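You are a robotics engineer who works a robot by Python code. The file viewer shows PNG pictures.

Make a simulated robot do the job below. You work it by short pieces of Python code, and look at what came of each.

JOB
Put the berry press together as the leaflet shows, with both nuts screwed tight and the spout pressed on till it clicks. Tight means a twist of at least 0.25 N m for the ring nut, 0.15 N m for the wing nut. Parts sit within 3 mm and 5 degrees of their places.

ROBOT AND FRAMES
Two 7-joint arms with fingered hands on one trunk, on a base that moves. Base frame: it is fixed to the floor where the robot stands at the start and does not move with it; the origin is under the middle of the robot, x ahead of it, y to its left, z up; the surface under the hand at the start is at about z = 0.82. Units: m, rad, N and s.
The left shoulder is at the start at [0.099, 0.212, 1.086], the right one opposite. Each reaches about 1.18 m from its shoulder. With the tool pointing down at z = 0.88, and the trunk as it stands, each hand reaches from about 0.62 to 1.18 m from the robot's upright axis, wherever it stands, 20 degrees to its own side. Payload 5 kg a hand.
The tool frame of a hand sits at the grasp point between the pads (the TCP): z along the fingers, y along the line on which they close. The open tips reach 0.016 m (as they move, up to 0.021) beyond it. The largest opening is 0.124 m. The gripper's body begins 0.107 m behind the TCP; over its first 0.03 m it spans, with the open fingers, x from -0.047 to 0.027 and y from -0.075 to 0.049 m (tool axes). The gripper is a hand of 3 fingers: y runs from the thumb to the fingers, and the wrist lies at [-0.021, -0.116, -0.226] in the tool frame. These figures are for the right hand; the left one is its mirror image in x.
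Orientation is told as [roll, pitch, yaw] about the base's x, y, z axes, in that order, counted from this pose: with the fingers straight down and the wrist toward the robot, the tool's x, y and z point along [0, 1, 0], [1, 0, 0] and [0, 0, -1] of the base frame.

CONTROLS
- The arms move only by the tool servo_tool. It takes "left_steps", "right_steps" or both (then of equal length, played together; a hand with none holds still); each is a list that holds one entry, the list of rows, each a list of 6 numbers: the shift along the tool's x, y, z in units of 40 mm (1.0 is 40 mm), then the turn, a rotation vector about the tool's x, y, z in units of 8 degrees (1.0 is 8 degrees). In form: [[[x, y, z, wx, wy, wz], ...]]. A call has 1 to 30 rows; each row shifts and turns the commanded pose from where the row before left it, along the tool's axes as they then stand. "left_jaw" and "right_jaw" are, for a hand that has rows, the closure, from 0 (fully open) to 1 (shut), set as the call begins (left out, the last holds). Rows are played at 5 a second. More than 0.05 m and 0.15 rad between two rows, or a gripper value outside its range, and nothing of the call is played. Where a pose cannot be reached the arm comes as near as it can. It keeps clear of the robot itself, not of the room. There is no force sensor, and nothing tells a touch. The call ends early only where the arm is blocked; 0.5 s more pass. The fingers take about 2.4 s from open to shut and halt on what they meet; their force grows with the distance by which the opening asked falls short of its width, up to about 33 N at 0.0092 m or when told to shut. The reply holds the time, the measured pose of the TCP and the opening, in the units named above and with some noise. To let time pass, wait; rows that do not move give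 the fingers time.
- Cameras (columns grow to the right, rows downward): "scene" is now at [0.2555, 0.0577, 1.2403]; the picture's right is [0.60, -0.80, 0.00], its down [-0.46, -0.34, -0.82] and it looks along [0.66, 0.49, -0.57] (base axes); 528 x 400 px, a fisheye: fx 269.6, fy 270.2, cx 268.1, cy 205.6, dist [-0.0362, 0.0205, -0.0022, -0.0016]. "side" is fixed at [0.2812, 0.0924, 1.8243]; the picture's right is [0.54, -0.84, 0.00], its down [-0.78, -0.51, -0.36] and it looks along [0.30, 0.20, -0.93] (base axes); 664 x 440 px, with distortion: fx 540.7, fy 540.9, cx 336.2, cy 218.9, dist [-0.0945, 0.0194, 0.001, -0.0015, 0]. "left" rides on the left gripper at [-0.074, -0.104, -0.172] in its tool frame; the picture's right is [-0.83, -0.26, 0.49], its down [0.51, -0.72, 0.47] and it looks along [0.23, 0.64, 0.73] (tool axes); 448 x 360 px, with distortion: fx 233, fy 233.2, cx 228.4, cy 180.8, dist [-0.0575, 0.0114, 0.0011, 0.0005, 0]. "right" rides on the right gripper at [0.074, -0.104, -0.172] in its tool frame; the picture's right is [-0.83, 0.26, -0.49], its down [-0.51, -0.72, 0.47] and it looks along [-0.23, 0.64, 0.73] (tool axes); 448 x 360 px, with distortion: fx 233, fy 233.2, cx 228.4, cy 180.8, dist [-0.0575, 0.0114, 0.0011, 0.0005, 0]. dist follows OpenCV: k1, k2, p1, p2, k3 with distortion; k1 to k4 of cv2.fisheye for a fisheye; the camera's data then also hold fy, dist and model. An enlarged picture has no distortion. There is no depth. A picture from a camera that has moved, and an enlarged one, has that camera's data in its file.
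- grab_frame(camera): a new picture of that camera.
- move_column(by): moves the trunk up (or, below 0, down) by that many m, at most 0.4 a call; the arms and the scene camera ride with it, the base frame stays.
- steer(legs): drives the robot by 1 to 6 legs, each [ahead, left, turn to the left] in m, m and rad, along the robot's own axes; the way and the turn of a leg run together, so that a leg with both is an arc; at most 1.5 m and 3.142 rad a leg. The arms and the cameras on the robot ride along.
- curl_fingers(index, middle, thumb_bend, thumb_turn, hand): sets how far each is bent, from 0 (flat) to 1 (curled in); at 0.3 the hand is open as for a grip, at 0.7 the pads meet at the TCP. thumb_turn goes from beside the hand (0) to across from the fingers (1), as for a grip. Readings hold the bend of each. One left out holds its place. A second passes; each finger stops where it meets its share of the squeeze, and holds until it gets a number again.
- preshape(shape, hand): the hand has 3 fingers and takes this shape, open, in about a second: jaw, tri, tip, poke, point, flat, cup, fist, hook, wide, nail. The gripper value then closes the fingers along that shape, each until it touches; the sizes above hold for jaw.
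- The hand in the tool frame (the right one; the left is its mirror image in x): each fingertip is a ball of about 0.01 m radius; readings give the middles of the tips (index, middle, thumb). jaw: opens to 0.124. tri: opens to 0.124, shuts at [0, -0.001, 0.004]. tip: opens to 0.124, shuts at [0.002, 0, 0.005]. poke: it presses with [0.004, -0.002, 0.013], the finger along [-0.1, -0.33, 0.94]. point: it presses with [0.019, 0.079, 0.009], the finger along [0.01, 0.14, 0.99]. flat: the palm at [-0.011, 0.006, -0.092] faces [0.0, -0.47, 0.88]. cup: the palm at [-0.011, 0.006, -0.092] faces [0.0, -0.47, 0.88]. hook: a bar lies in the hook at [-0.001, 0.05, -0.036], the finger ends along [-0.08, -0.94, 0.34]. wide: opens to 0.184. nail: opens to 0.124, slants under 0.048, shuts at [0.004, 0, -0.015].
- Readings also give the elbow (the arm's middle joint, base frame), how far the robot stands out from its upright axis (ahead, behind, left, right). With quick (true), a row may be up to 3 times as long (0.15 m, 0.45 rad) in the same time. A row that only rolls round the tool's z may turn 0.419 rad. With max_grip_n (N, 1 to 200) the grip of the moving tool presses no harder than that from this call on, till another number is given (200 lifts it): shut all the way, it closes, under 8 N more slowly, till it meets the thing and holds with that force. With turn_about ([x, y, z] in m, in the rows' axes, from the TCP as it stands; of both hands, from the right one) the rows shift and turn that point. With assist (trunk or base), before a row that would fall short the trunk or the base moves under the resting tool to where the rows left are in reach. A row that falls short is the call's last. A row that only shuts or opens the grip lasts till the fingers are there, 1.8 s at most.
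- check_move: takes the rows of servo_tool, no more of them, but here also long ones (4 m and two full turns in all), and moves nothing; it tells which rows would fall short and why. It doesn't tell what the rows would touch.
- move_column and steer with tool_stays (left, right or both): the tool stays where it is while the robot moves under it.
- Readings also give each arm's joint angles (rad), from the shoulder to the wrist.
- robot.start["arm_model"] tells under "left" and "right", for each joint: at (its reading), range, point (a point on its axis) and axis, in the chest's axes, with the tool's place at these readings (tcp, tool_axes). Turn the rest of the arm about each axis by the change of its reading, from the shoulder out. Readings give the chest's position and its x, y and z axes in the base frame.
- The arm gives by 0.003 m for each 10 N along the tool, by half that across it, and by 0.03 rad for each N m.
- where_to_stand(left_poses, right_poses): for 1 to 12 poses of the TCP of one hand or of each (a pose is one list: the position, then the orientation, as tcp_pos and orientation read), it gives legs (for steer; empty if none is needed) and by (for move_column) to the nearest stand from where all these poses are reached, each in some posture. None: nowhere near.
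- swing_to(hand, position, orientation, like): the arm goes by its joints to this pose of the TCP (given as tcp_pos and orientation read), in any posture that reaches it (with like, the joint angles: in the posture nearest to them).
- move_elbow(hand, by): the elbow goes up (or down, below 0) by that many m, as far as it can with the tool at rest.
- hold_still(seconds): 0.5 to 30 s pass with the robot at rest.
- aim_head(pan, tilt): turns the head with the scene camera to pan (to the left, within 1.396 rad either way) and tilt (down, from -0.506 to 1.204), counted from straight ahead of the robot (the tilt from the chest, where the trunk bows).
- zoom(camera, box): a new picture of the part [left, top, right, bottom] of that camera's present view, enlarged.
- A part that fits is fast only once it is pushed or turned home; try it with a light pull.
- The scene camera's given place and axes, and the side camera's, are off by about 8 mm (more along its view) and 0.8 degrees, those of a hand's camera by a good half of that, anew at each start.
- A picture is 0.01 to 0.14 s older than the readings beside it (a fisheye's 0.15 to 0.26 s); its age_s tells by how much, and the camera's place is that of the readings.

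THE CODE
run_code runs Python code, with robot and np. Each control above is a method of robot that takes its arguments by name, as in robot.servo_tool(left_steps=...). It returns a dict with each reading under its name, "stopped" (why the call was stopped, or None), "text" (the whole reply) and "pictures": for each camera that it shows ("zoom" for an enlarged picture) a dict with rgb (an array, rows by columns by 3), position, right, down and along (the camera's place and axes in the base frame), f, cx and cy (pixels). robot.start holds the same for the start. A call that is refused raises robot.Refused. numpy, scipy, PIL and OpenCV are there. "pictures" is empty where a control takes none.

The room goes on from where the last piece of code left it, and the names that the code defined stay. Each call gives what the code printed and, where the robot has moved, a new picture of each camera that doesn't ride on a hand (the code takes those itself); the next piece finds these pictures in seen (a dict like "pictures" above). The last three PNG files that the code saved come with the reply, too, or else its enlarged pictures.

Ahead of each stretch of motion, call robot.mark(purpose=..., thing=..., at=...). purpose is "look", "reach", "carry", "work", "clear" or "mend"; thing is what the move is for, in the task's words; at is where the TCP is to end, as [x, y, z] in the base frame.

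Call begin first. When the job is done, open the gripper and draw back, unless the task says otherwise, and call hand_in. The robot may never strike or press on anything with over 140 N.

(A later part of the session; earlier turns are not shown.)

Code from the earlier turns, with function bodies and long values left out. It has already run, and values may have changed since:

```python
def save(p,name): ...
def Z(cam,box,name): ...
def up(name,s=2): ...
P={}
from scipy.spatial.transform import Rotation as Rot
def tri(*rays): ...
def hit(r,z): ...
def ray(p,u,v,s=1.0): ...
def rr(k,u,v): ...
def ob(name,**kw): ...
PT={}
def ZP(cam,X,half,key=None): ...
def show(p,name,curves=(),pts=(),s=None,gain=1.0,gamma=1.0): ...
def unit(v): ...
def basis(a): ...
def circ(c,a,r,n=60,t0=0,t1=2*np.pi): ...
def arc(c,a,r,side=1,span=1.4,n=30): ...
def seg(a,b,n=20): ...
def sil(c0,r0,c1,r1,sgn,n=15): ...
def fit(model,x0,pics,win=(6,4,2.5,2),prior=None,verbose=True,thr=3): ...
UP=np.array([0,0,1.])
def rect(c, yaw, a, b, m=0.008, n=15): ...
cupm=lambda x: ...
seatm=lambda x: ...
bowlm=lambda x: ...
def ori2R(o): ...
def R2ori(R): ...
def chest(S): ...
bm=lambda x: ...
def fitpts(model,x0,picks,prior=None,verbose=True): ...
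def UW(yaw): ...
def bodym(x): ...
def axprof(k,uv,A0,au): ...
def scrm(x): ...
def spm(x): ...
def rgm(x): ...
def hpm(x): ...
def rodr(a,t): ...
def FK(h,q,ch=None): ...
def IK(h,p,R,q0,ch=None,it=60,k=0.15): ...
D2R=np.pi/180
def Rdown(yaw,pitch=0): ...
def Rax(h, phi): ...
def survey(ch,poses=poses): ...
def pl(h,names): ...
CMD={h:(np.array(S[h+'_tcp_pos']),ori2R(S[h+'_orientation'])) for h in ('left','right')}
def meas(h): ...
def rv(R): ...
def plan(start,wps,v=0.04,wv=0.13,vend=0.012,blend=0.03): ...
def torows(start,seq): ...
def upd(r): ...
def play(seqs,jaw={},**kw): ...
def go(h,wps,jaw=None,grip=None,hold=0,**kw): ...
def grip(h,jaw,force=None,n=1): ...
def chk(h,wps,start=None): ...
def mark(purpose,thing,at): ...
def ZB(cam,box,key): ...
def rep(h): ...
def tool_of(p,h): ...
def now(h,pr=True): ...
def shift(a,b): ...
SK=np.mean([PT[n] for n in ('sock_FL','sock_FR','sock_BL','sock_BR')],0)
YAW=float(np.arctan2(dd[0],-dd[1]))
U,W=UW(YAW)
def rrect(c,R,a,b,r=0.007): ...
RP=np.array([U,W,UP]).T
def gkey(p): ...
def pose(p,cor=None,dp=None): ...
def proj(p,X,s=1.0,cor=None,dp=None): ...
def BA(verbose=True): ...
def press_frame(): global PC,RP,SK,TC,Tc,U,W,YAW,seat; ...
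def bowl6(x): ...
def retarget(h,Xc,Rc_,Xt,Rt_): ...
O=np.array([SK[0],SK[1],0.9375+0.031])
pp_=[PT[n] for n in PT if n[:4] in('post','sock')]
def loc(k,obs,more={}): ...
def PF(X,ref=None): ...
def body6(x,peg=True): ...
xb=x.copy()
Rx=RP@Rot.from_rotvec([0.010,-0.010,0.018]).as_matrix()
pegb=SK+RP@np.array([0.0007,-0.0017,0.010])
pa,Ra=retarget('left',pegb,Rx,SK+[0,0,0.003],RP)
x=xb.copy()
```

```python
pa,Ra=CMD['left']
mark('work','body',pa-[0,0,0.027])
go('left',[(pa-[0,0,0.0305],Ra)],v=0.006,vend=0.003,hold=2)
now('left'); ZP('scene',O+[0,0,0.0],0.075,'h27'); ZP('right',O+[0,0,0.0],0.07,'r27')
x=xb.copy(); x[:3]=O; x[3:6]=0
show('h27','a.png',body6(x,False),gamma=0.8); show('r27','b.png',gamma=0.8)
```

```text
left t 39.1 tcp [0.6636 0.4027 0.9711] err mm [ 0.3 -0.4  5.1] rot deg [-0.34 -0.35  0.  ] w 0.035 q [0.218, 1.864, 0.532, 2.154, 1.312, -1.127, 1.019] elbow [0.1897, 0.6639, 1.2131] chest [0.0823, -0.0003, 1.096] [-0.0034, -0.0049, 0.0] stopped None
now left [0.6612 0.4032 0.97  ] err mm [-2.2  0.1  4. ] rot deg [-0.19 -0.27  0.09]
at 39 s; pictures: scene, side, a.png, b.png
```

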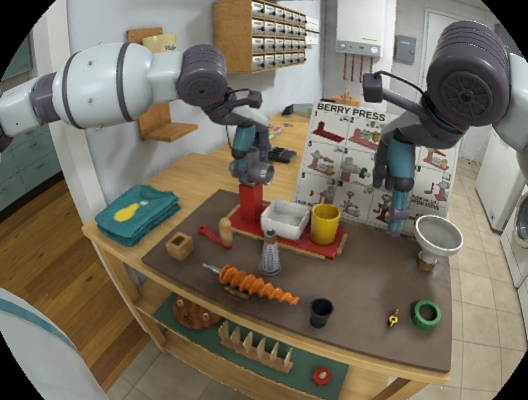

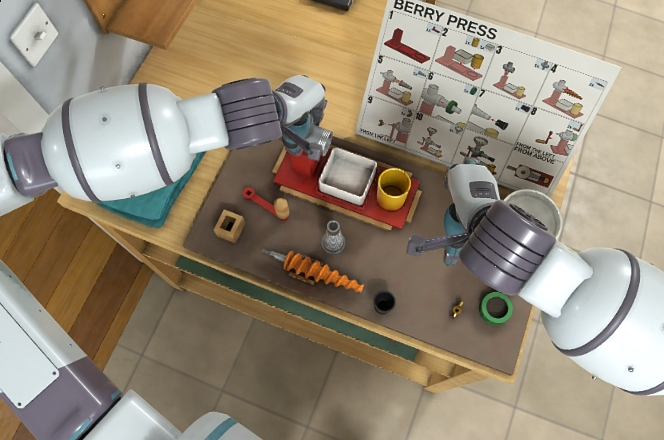

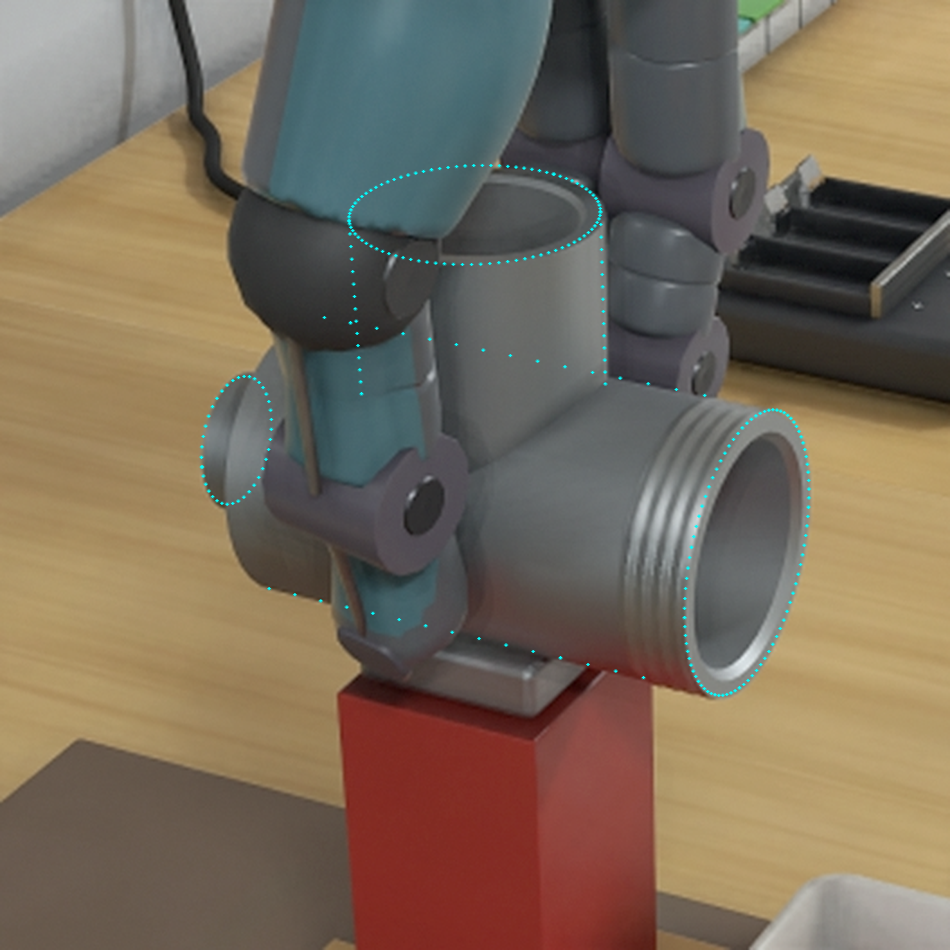

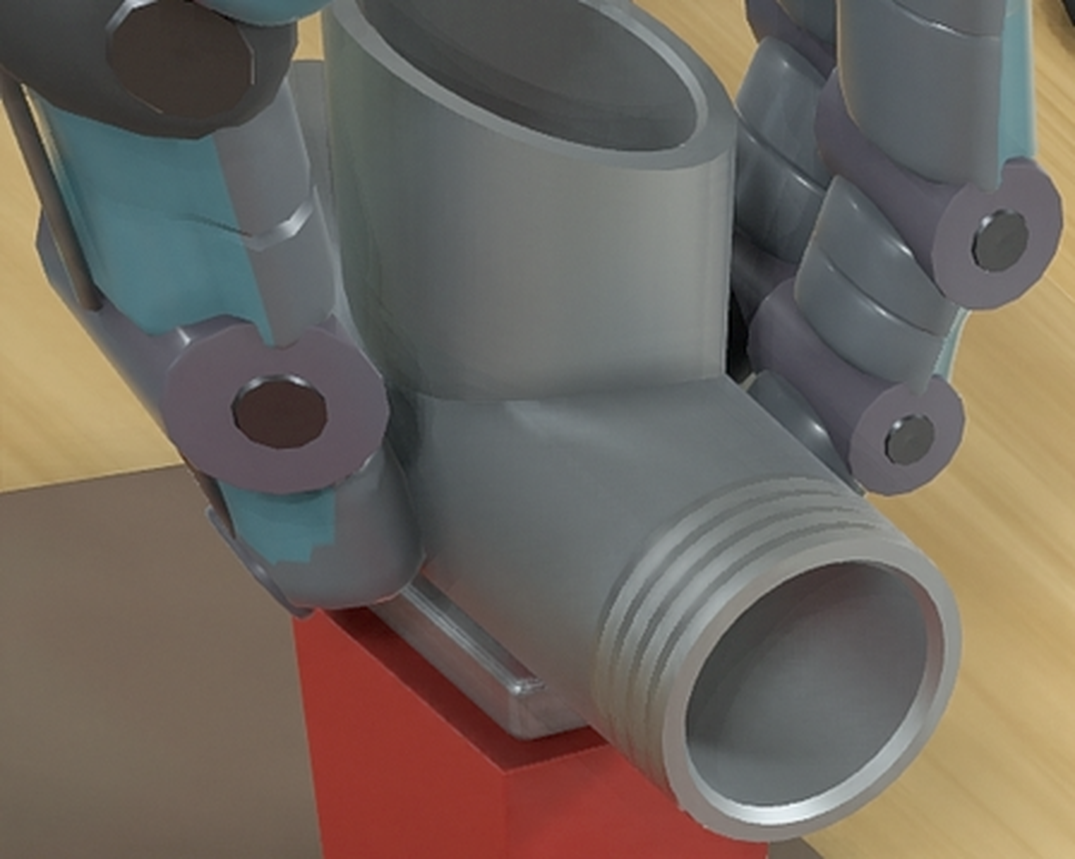

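```python
pa,Ra=CMD['left']; pwl=np.array([0.53,0.555,1.02]); Rwl=Rdown(-80*D2R)
chk('left',[(pa+[0,0,0.085],Ra),(pwl,Rwl)])
mark('clear','body',pwl)
go('left',[(pa+[0,0,0.004],Ra)],v=0.004,jaw=0.42,hold=5)
go('left',[(pa+[0,0,0.09],Ra),(pwl,Rwl)],blend=0.02)
```

```text
every row is in reach
left fingertips at the last pose, as now bent (base frame): [[0.527, 0.528, 1.017], [0.551, 0.531, 1.017], [0.525, 0.587, 1.019]]
left t 40.9 tcp [0.6646 0.4024 0.9719] err mm [ 1.3 -0.7  1.9] rot deg [ 0.19 -0.03 -0.  ] w 0.0716 q [0.218, 1.871, 0.532, 2.15, 1.316, -1.133, 1.018] elbow [0.192, 0.6592, 1.2173] chest [0.0833, -0.001, 1.0968] [-0.0034, -0.0049, 0.0] stopped None
left t 44.6 tcp [0.5302 0.5539 1.0212] err mm [ 0.2 -1.1  1.2] rot deg [-0.2  -0.21 -0.27] w 0.0722 q [0.435, 1.501, 0.607, 1.73, 2.19, -1.728, -1.089] elbow [0.125, 0.6867, 1.069] chest [0.0825, 0.0005, 1.0982] [-0.0034, -0.0049, 0.0] stopped None
at 45 s; pictures: scene, side
```

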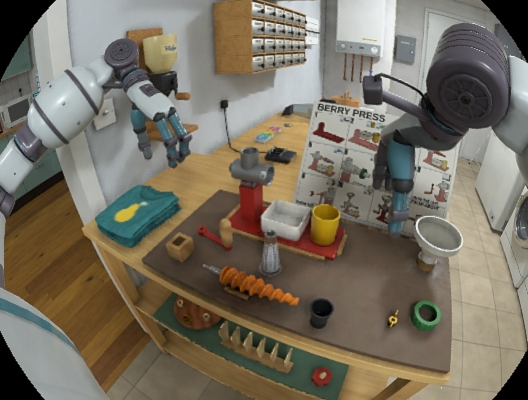

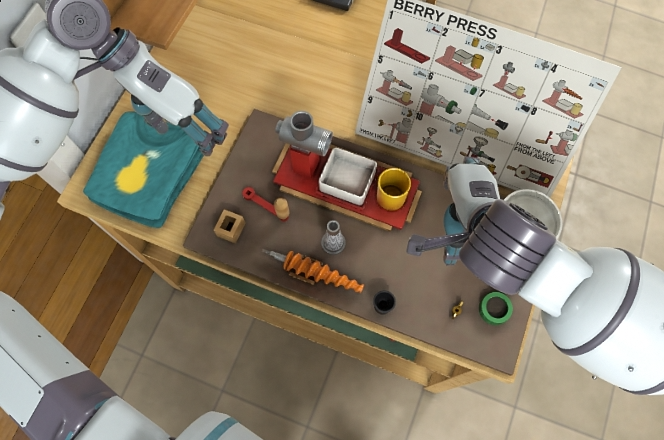

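```python
now('left'); ZP('scene',O+[0,0,0.0],0.075,'h28'); ZP('right',O+[0,0,0.0],0.075,'r28'); ZP('side',O,0.062,'s28'); ZP('left',O+[0,0,-0.01],0.08,'l28')
x=xb.copy(); x[:3]=O; x[3:6]=0
show('h28','a.png',body6(x,False),pp_,gamma=0.8); show('s28','b.png',body6(x,False),pp_,gamma=0.8); show('l28','c.png',body6(x,False),pp_,gamma=0.8)
```

```text
now left [0.5288 0.5556 1.022 ] err mm [-1.2  0.6  2. ] rot deg [-0.2  -0.22 -0.23]
at 45 s; pictures: a.png, b.png, c.png
```

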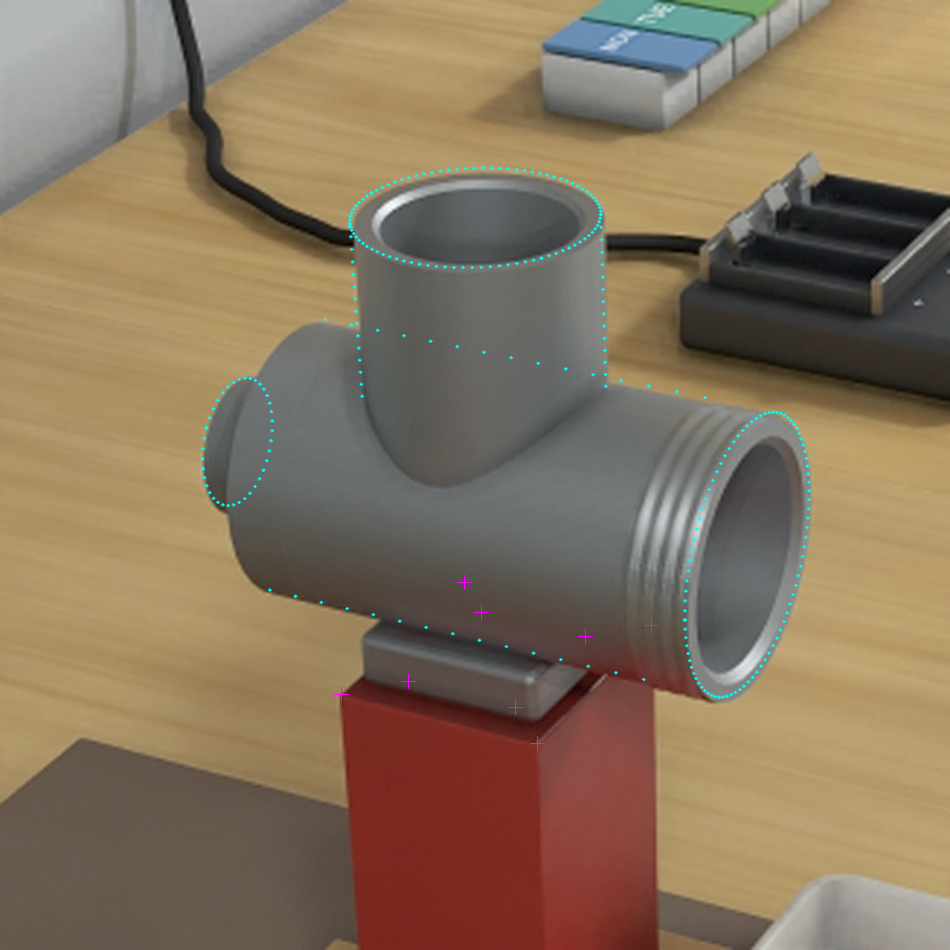

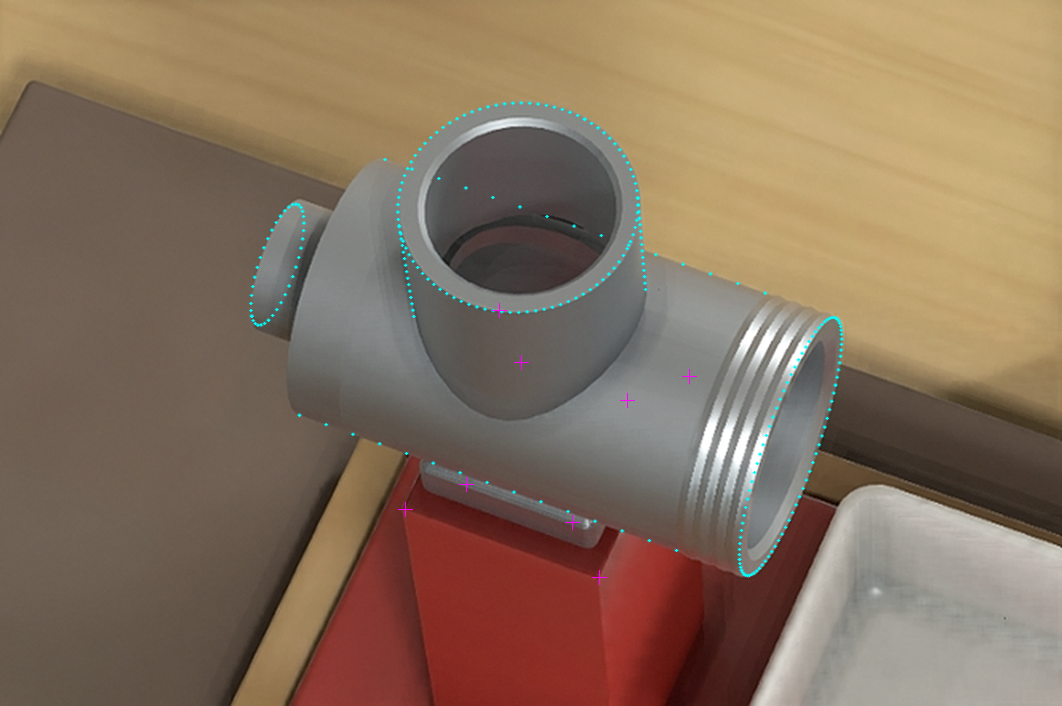

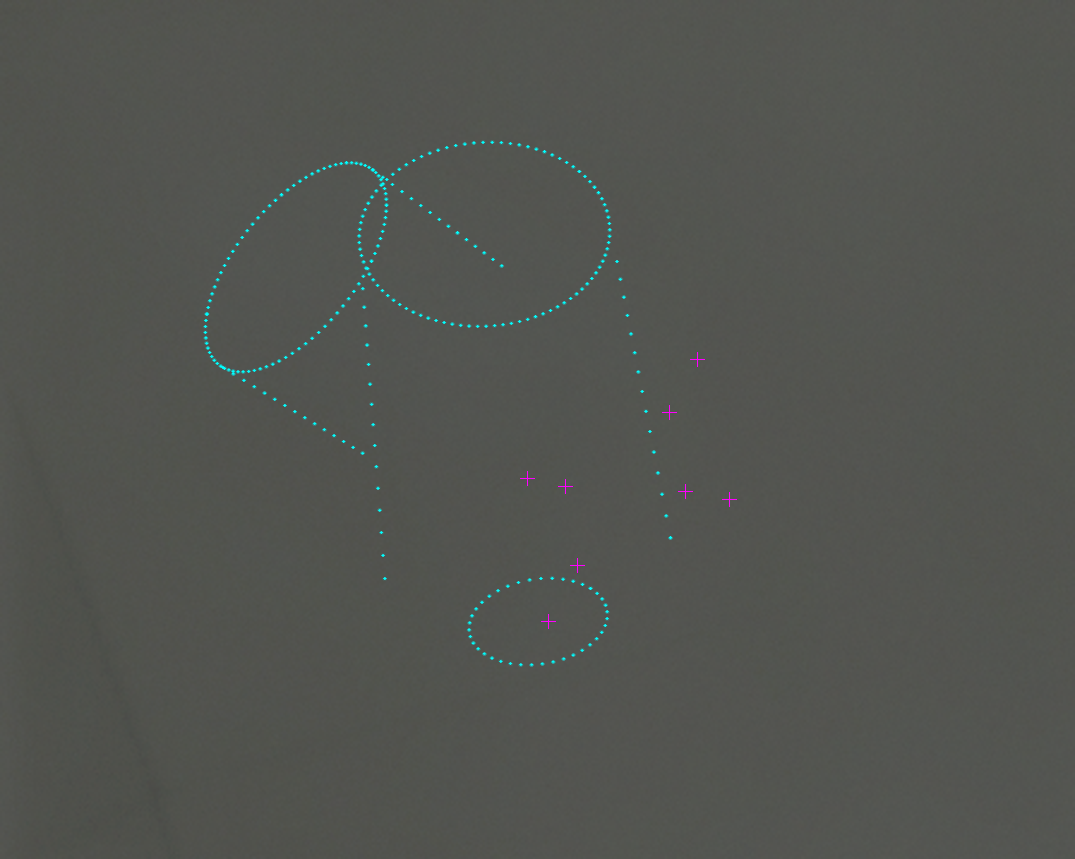

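```python
def bodyvis(x):
    c=x[:3]; u,w,z=RP.T; L=lambda a,b,h:c+u*a+w*b+z*h
    return [circ(L(0,0,0.0502),z,0.02,60),arc(L(0.0481,0,0),u,0.0235,-1,1.5),sil(L(0.022,0,0),0.0235,L(0.033,0,0),0.0235,1,6),sil(L(0.022,0,0),0.0235,L(0.033,0,0),0.0235,-1,6),arc(L(-0.0496,0,0),u,0.0111,1,1.2,12)]
loc('h28',{'post_FL':(341,696),'post_FR':(538,745)})
O=fit(bodyvis,O-[0,0,0.0005],['h28','s28'],win=(3,2,1.5)); print(PF(O,SK))
A0=PT['aug_tip'].copy(); A1=PT['aug_end'].copy(); au=unit(A1-A0); print(A0,A1,au,np.linalg.norm(A1-A0),np.arctan2(au[0],-au[1]))
for k,L in (('s8',[(393,224),(335,378),(606,306),(592,478),(828,421),(841,540)]),('l22',[(752,677),(822,779),(853,628),(890,747),(975,571),(1020,688)])):
    print(k,[tuple(map(float,axprof(k,uv,A0,au))) for uv in L])
ay=np.arctan2(au[0],-au[1]); Ra_=Rdown(ay); pg=A0+au*0.153; pg[2]=0.8505+0.0045
chk('right',[(pg+[0,0,0.10],Ra_),(pg,Ra_),(pg+[0,0,0.12],Ra_),(O+U*0.21+[0,0,0.005],Rdown(YAW)),(O+U*0.07+[0,0,0.005],Rdown(YAW))])
```

```text
loc h28 [-0.1 -0.2  0.   0.1 -0.   0. ] res [ 0.2  0.1 -0.3 -0.2]
fit [0.6613 0.4046 0.9677] med res 0.24 n 224
[ 0.1  0.6 30.2]
[0.467  0.3743 0.8505] [0.5049 0.1772 0.8514] [ 0.1889 -0.982   0.0045] 0.2006822757105977 0.19003029039984623
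s8 [(0.0535, -0.0183), (0.0541, 0.0188), (0.1058, -0.0183), (0.1169, 0.0187), (0.1618, -0.0121), (0.174, 0.0114)]
l22 [(0.0548, -0.0183), (0.0536, 0.0188), (0.0891, -0.0178), (0.0755, 0.0186), (0.1275, -0.0167), (0.1146, 0.0189)]
every row is in reach
right fingertips at the last pose, as now bent (base frame): [[0.734, 0.357, 0.968], [0.739, 0.332, 0.968], [0.612, 0.324, 0.969]]
at 45 s; pictures: scene, side
```

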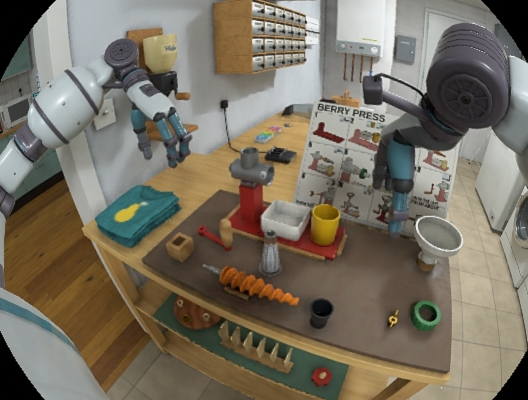

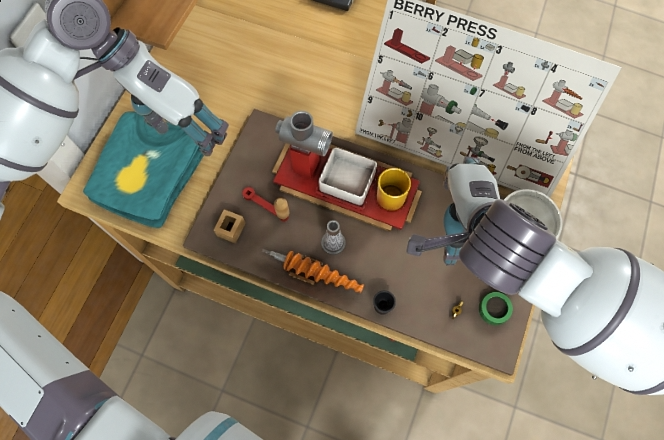

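```python
mark('reach','auger',pg)
go('right',[(pg+[0,-0.005,0.115],Ra_),(pg+[0,0,0.06],Ra_),(pg,Ra_)],jaw=0.57,vend=0.006,blend=0.025)
now('right')
def augm(A0,au):
    c=lambda s:A0+au*s
    return [sil(c(s0),r0,c(s1),r1,g,n) for s0,r0,s1,r1,n in((0,0.003,0.016,0.003,6),(0.028,0.0058,0.05,0.0058,8),(0.052,0.0186,0.125,0.0186,20),(0.128,0.0163,0.2,0.008,20)) for g in(1,-1)]
ZB('right',[20,90,300,315],'r29'); show('r29','a.png',augm(A0,au))
```

```text
right t 47.0 tcp [0.4957 0.2247 0.8556] err mm [-0.2  0.6  0.6] rot deg [-0.04  0.23  0.06] w 0.0532 q [2.332, 0.082, -1.669, 2.187, 1.023, -1.649, 1.925] elbow [0.5732, -0.2137, 1.1457] chest [0.0818, 0.0004, 1.098] [-0.0034, -0.0049, 0.0] stopped None
now right [0.4947 0.2248 0.8559] err mm [-1.1  0.8  0.9] rot deg [0.12 0.05 0.09]
at 47 s; pictures: scene, side, a.png
```

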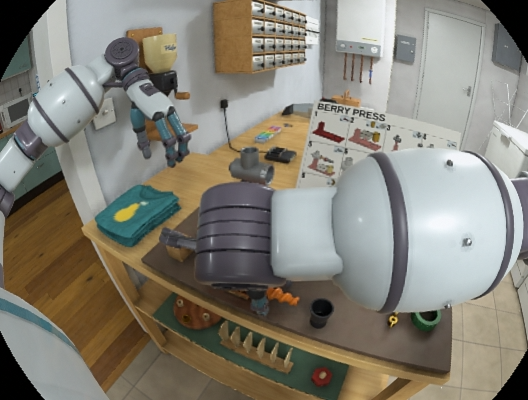

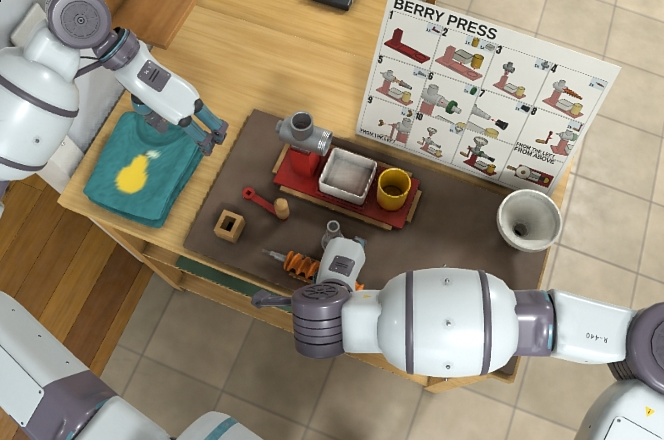

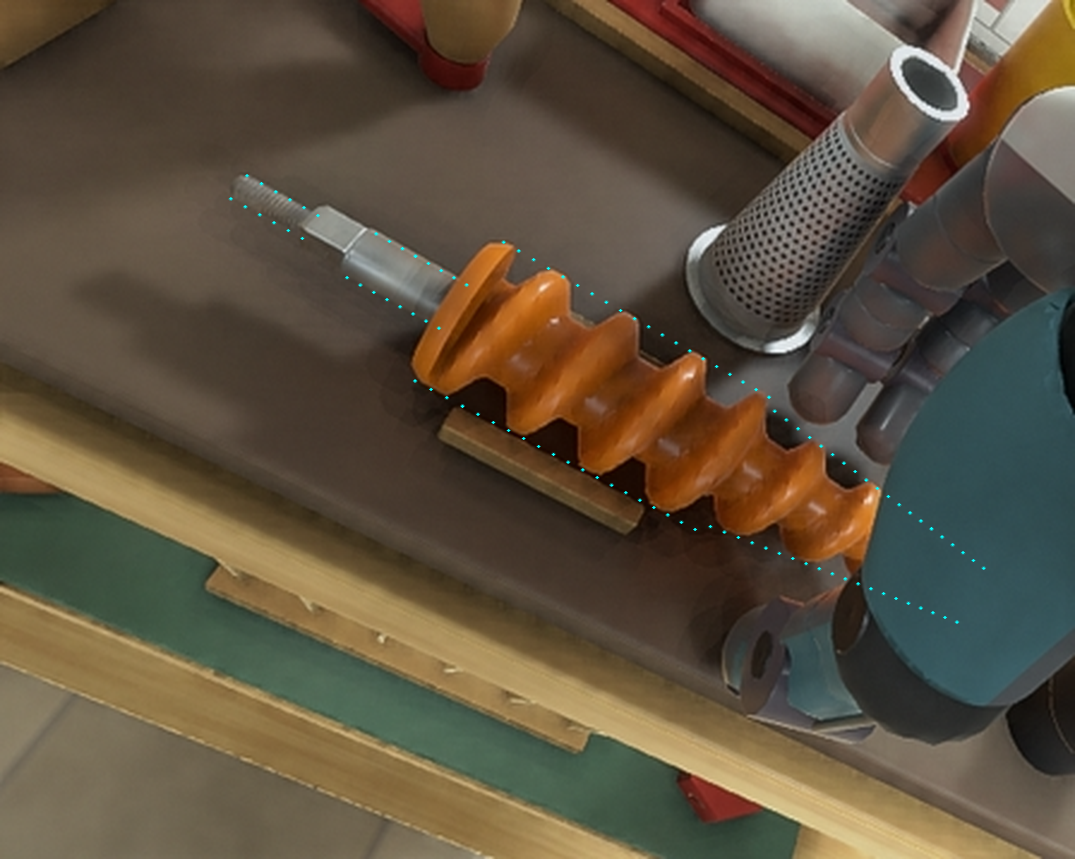

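```python
grip('right',1.0,33)
ZB('right',[20,90,300,315],'r30'); show('r30','a.png',augm(A0,au))
mark('carry','auger',O+U*0.205+[0,0,0.005])
go('right',[(pg+[0,0,0.02],Ra_)],v=0.008,vend=0.008)
now('right'); ZB('right',[20,90,300,315],'r31'); show('r31','b.png',augm(A0+[0,0,0.02],au))
```

```text
right t 48.7 tcp [0.4962 0.2247 0.8553] err mm [0.3 0.6 0.3] rot deg [-0.04  0.23  0.06] w 0.0189 q [2.33, 0.082, -1.669, 2.187, 1.021, -1.649, 1.925] elbow [0.5732, -0.2176, 1.1443] chest [0.082, 0.0005, 1.0979] [-0.0034, -0.0049, 0.0] stopped None
tips [[0.0093, 0.0193, 0.0049], [-0.0158, 0.0167, 0.0039], [0.0, -0.0222, 0.0041]] [0.64, 0.65, 0.63, 1.0]
right t 49.7 tcp [0.4956 0.2245 0.8751] err mm [-0.3  0.4  0.1] rot deg [-0.1   0.21  0.06] w 0.017 q [2.347, 0.086, -1.632, 2.187, 1.056, -1.665, 1.908] elbow [0.5723, -0.2185, 1.1524] chest [0.0819, 0.0005, 1.098] [-0.0034, -0.0049, 0.0] stopped None
now right [0.4967 0.2239 0.877 ] err mm [ 0.8 -0.2  2. ] rot deg [-0.09 -0.    0.04]
at 50 s; pictures: scene, side, a.png, b.png
```

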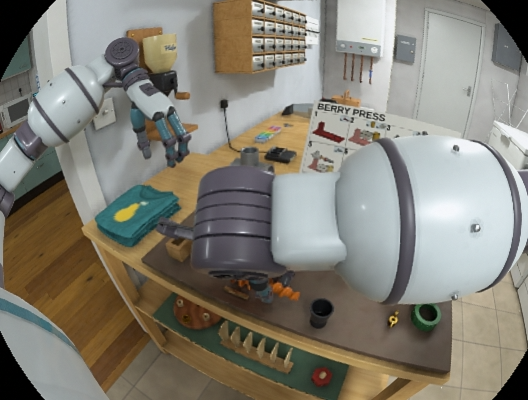

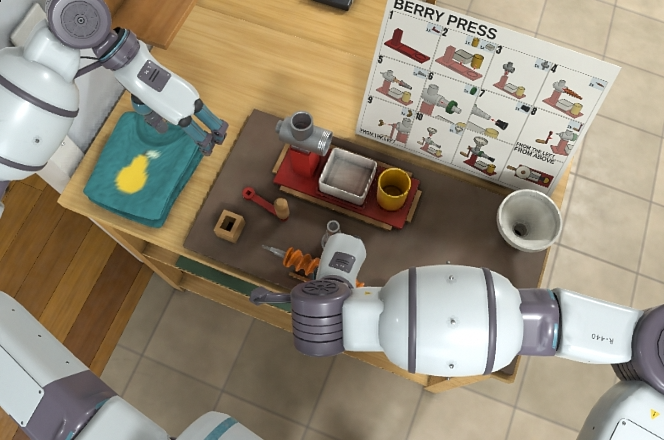

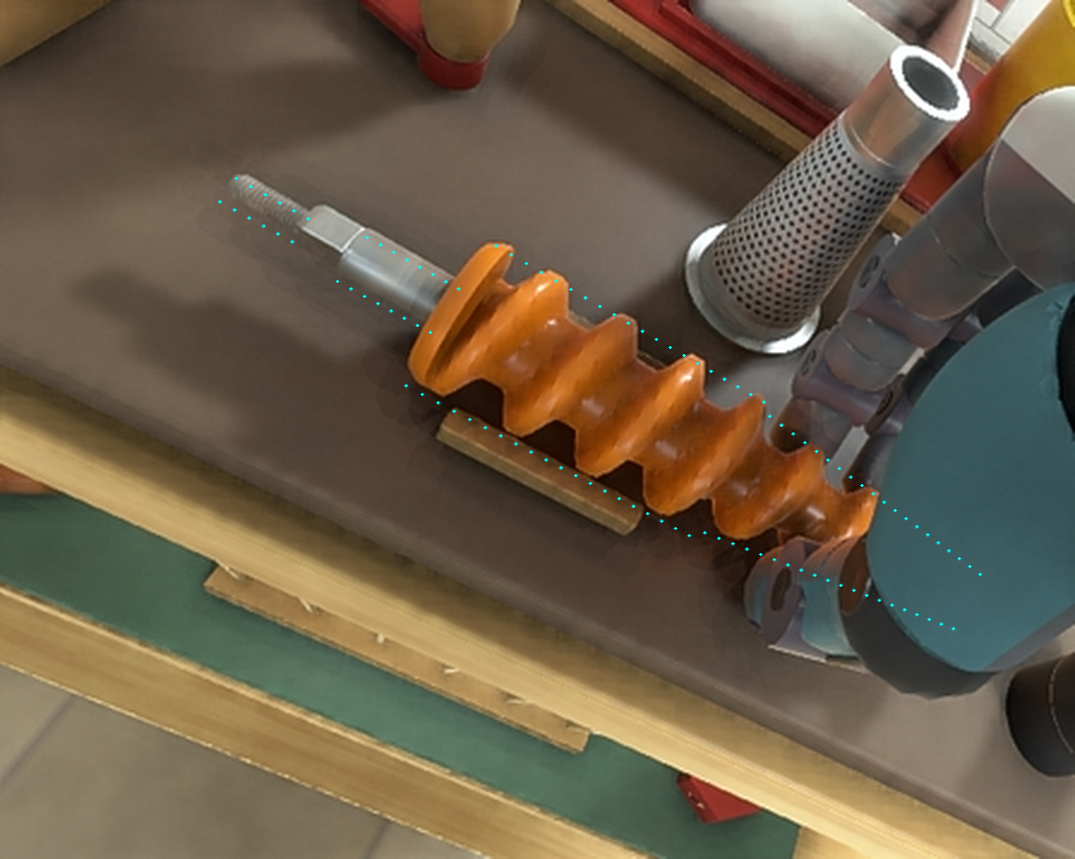

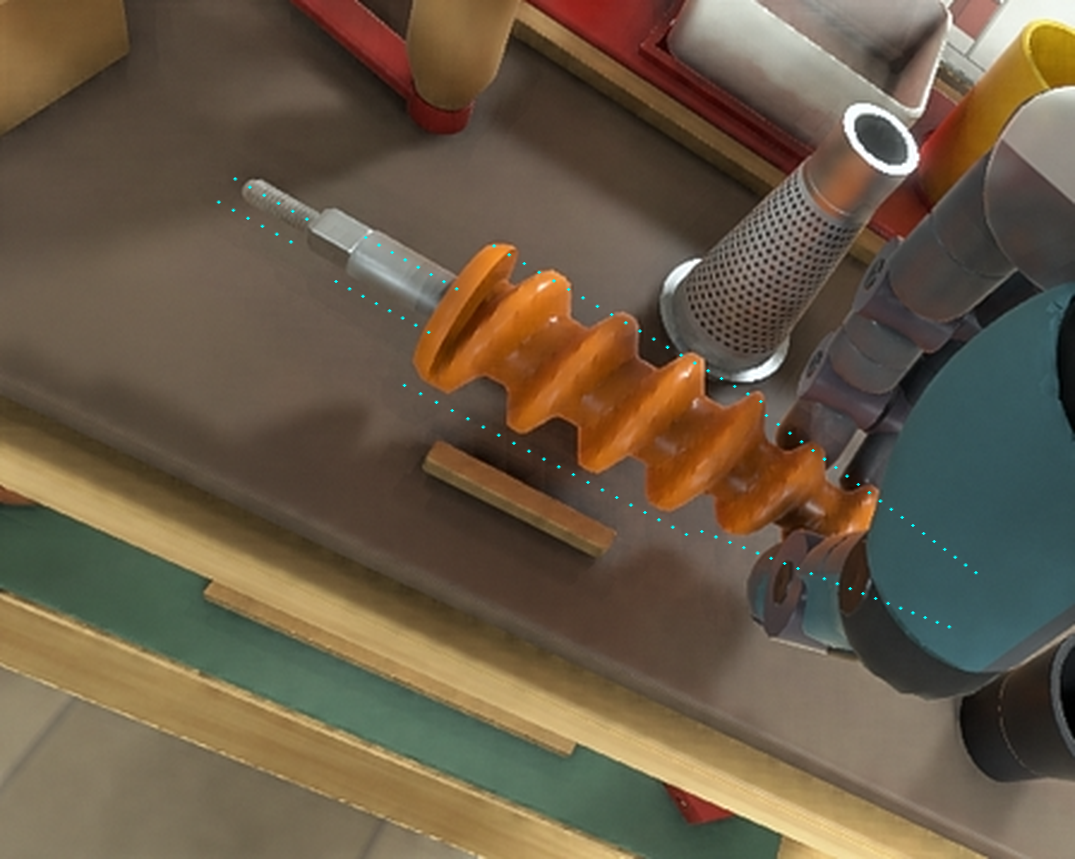

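```python
Rr_=Rdown(YAW); p1=O+U*0.213+[0,0,0.006]
go('right',[(pg+[0,0,0.115],Ra_),(p1-W*0.045+U*0.012,Rr_),(p1,Rr_)],v=0.035,vend=0.006,blend=0.024,hold=1)
```

```text
right t 52.5 tcp [0.7014 0.1961 0.975 ] err mm [0.1 0.7 1.3] rot deg [-0.1   0.21  0.12] w 0.0166 q [2.402, 0.234, -1.543, 1.812, 1.145, -1.485, 1.41] elbow [0.5663, -0.2884, 1.1796] chest [0.0824, -0.0009, 1.0988] [-0.0034, -0.0049, 0.0] stopped None
at 52 s; pictures: scene, side
```

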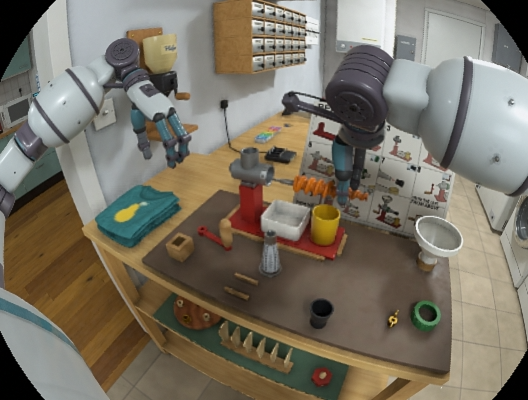

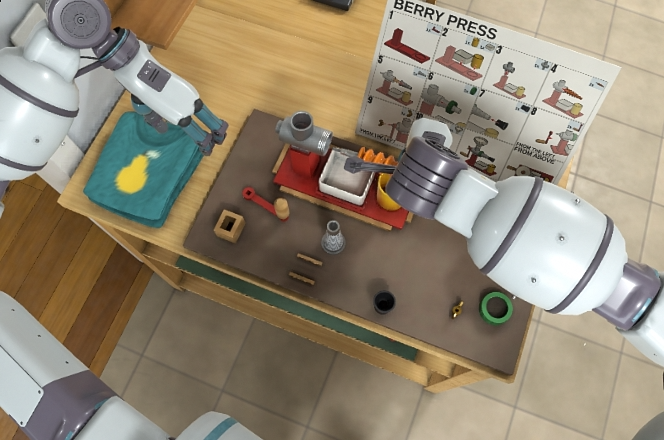

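```python
now('right'); At=O+U*0.06
ZP('scene',O+U*0.11,0.13,'h32'); ZP('side',O+U*0.09,0.075,'s32'); ZB('right',[0,50,290,283],'r32')
x=xb.copy(); x[:3]=O; x[3:6]=0; BV=body6(x,False)
show('h32','a.png',augm(At,U)+BV,gamma=0.9); show('s32','b.png',augm(At,U)+BV,gamma=0.9); show('r32','c.png',augm(At,U)+BV,pp_,gamma=0.9)
```

```text
now right [0.7014 0.1963 0.9734] err mm [ 0.2  0.9 -0.3] rot deg [-0.03  0.03  0.17]
at 52 s; pictures: a.png, b.png, c.png
```

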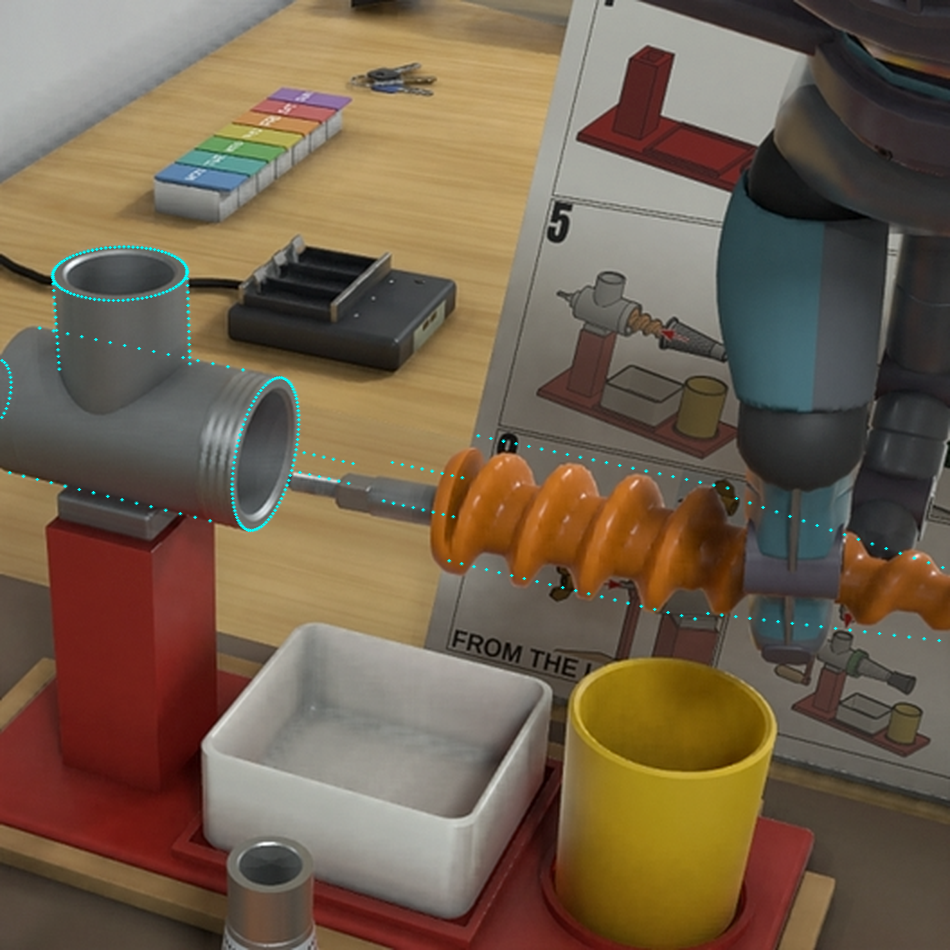

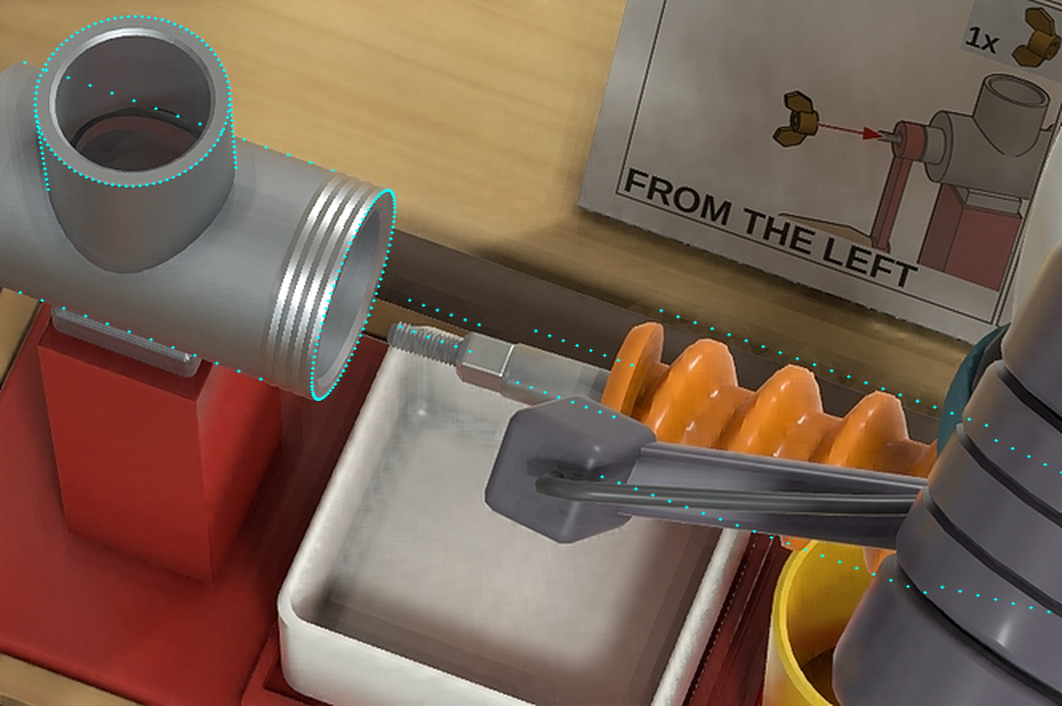

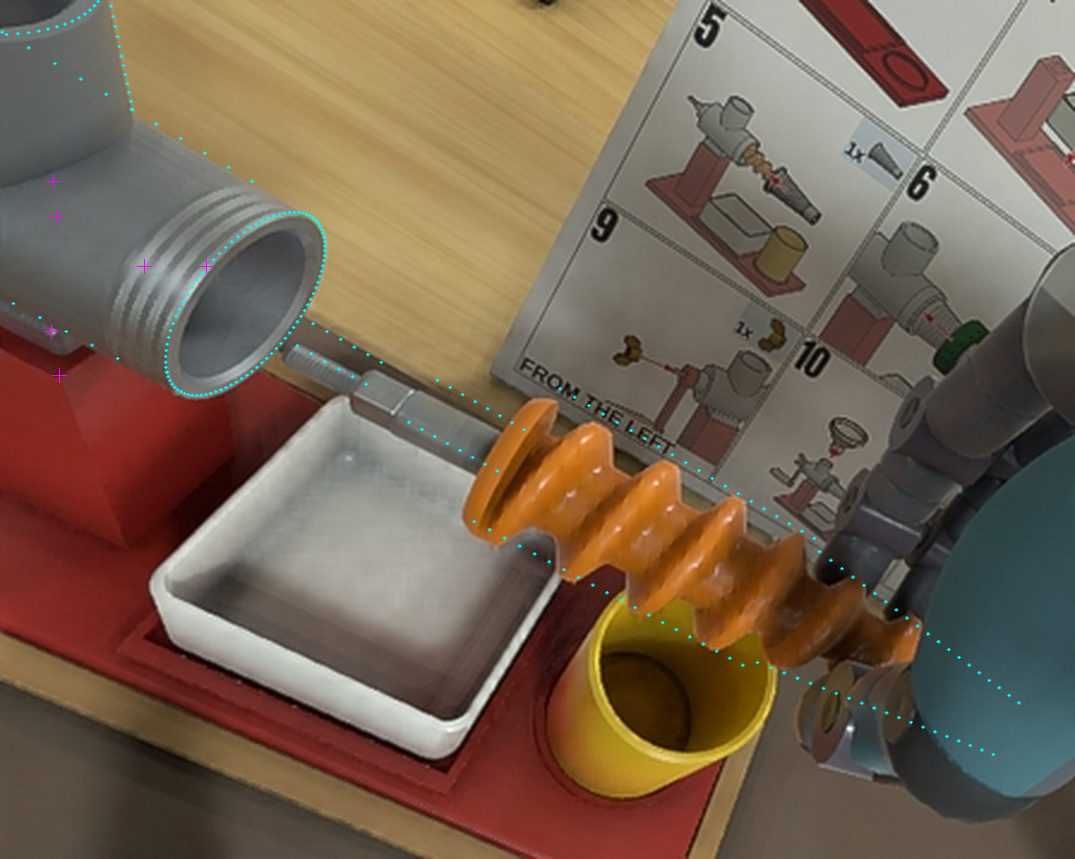

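```python
def aug5(x):
    a=unit(U+W*x[3]+UP*x[4]); return augm(x[:3],a)
loc('r32',{'post_FR':(56,377),'leaf_9BL':(517,374),'tray_FL':(122,654),'tray_FR':(446,791)})
t=tri(rr('h32',291,482),rr('s32',391,334),rr('r32',287,351)); print('tip',PF(t[0]),t[1])
AP={'h32':[(315,476),(315,494),(410,483),(405,519),(472,448),(452,573),(512,452),(522,585),(570,463),(588,595),(639,474),(657,609),(722,613),(880,620),(915,549)],
 's32':[(430,326),(420,357),(560,358),(652,323),(716,339),(801,365),(884,391)],
 'r32':[(320,355),(310,372),(460,413),(430,452),(545,399),(492,543),(597,422),(570,580),(667,461),(645,614),(738,497),(714,649),(800,536),(785,667),(915,618)]}
xa=fitpts(aug5,[*t[0],0.02,0.02],AP,prior=[0.0005,0.0005,0.0005,1,1]); print(PF(xa[:3]),xa[3:]/D2R)
for k,uv in (('r30',(235,184)),('r31',(246,187)),('r32',(287,351))):
    s=2.4; print(k,((uv[0]+.5)/s-.5-P[k]['cx'])/P[k]['f'],((uv[1]+.5)/s-.5-P[k]['cy'])/P[k]['f'])
show('h32','a.png',aug5(xa)); show('r32','b.png',aug5(xa))
```

```text
loc r32 [ 0.9  0.   0.2  1.3 -3.8  3.3] res [ 3.8  2.3 -2.5 -4.4 -4.7 -4.1  1.9  4.4]
tip [57.6 -2.4 -6. ] [0.0002, 0.0005, 0.0006]
fitpts [0.67   0.3479 0.9616 0.021  0.0468] res [ 1.1 -1.2  1.8 -1.3  1.3 -0.1 -0.9 -0.9  0.9 -3.   1.1 -1.6  1.2 -2.3  1.  -2.1  2.4  3.2  3.2 -0.3 -0.4  0.1  0.7 -6.1  1.  -0.1  2.8 -0.8 -1.1 -1.1  0.9
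 -2.9 -0.3 -1.2  5.4 -2.2  0.7  0.5  0.5 -0.1  0.   0. ]
[57.4 -2.1 -6.1] [1.2016 2.6799]
r30 -0.6748296422487223 -0.19371095968199886
r31 -0.6618162029150104 -0.1901618398637138
r32 -0.6978024691358025 -0.16693827160493827
at 52 s; pictures: a.png, b.png
```

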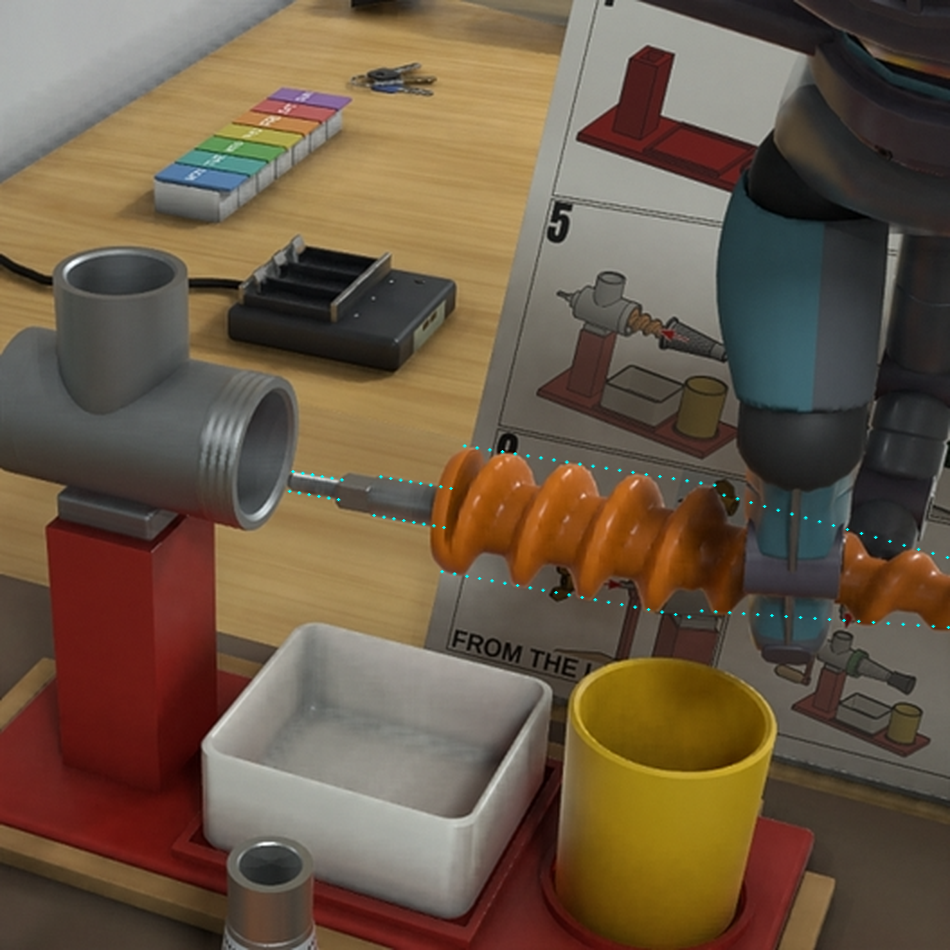

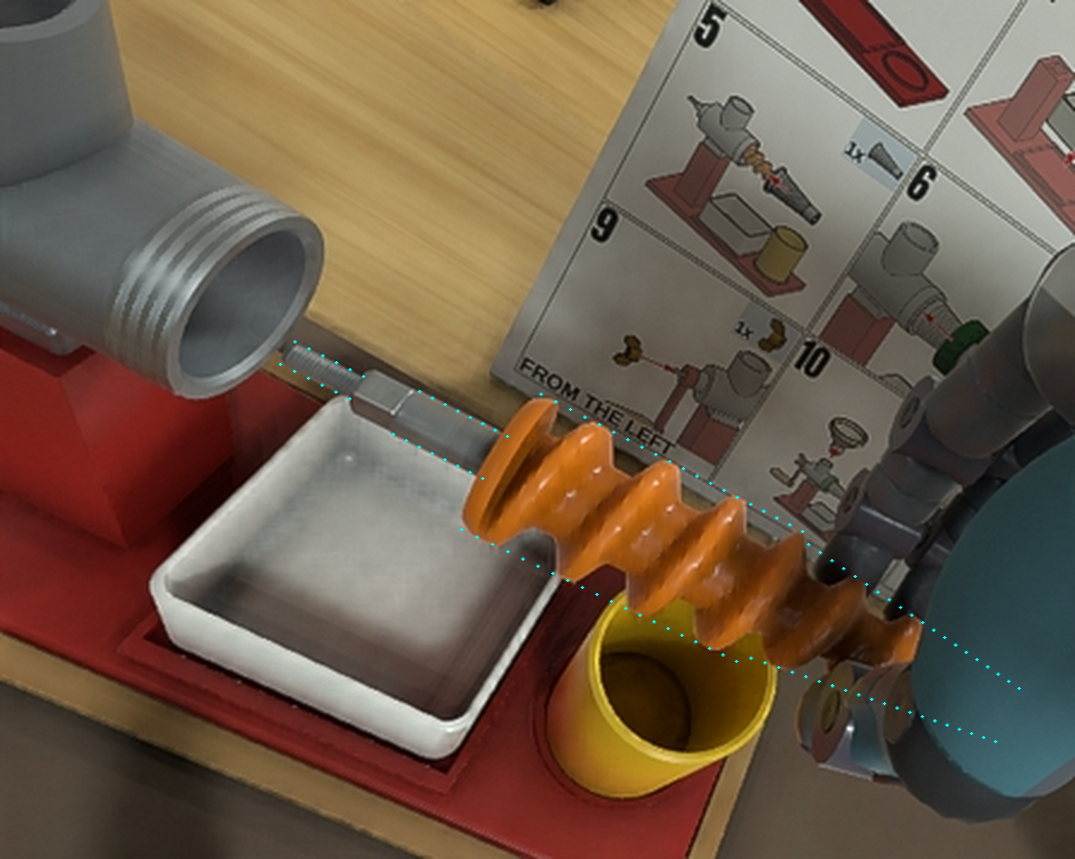

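```python
def frame_from_axis(a):
    # rotation taking U to a by the shortest way, applied to the press frame
    v=np.cross(U,a); return Rot.from_rotvec(unit(v)*np.arcsin(np.linalg.norm(v))).as_matrix()@RP if np.linalg.norm(v)>1e-9 else RP
Fa=frame_from_axis(unit(U+W*xa[3]+UP*xa[4]))
pa,Ra=retarget('right',xa[:3],Fa,O+U*0.035,RP)
mark('carry','auger',pa-U*0.11)
go('right',[(pa,Ra),(pa-U*0.034,Ra)],v=0.012,wv=0.05,vend=0.005,blend=0.008,hold=1)
```

```text
right t 54.0 tcp [0.6887 0.2509 0.9739] err mm [-0.9  0.7  1.4] rot deg [-0.19 -0.18 -0.17] w 0.0163 q [2.398, 0.134, -1.532, 1.756, 1.131, -1.492, 1.494] elbow [0.57, -0.2391, 1.1783] chest [0.0836, -0.0002, 1.0952] [-0.0034, -0.0049, 0.0] stopped None
at 54 s; pictures: scene, side
```

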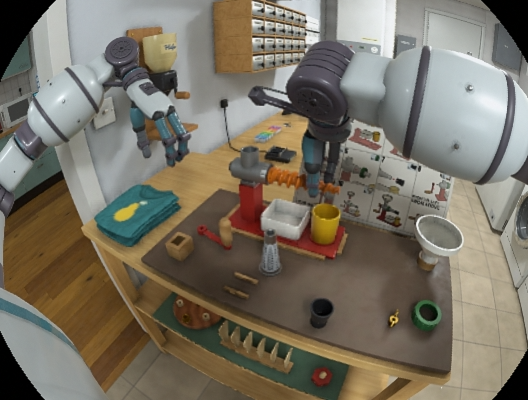

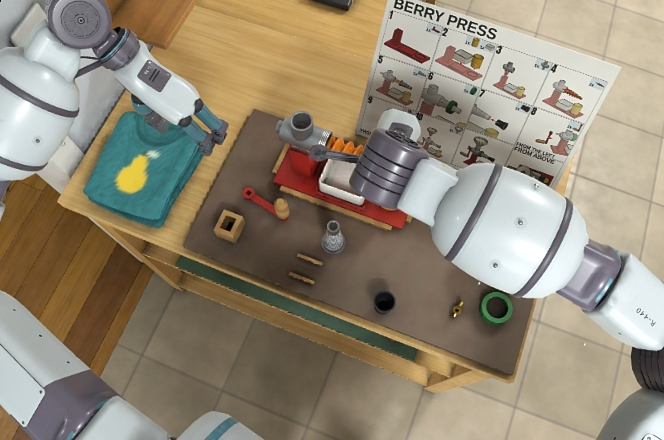

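```python
now('right'); At=O+U*0.001
ZP('scene',O+U*0.115,0.095,'h33'); ZP('side',O+U*0.08,0.066,'s33'); ZB('right',[30,70,290,279],'r33')
show('h33','a.png',augm(At,U)[4:]+BV,gamma=0.9); show('s33','b.png',augm(At,U)[4:]+BV,gamma=0.9); show('r33','c.png',augm(At,U)[4:]+BV,gamma=0.9)
```

```text
now right [0.6888 0.2523 0.9733] err mm [-0.8  2.1  0.8] rot deg [-0.03 -0.32 -0.19]
at 54 s; pictures: a.png, b.png, c.png
```

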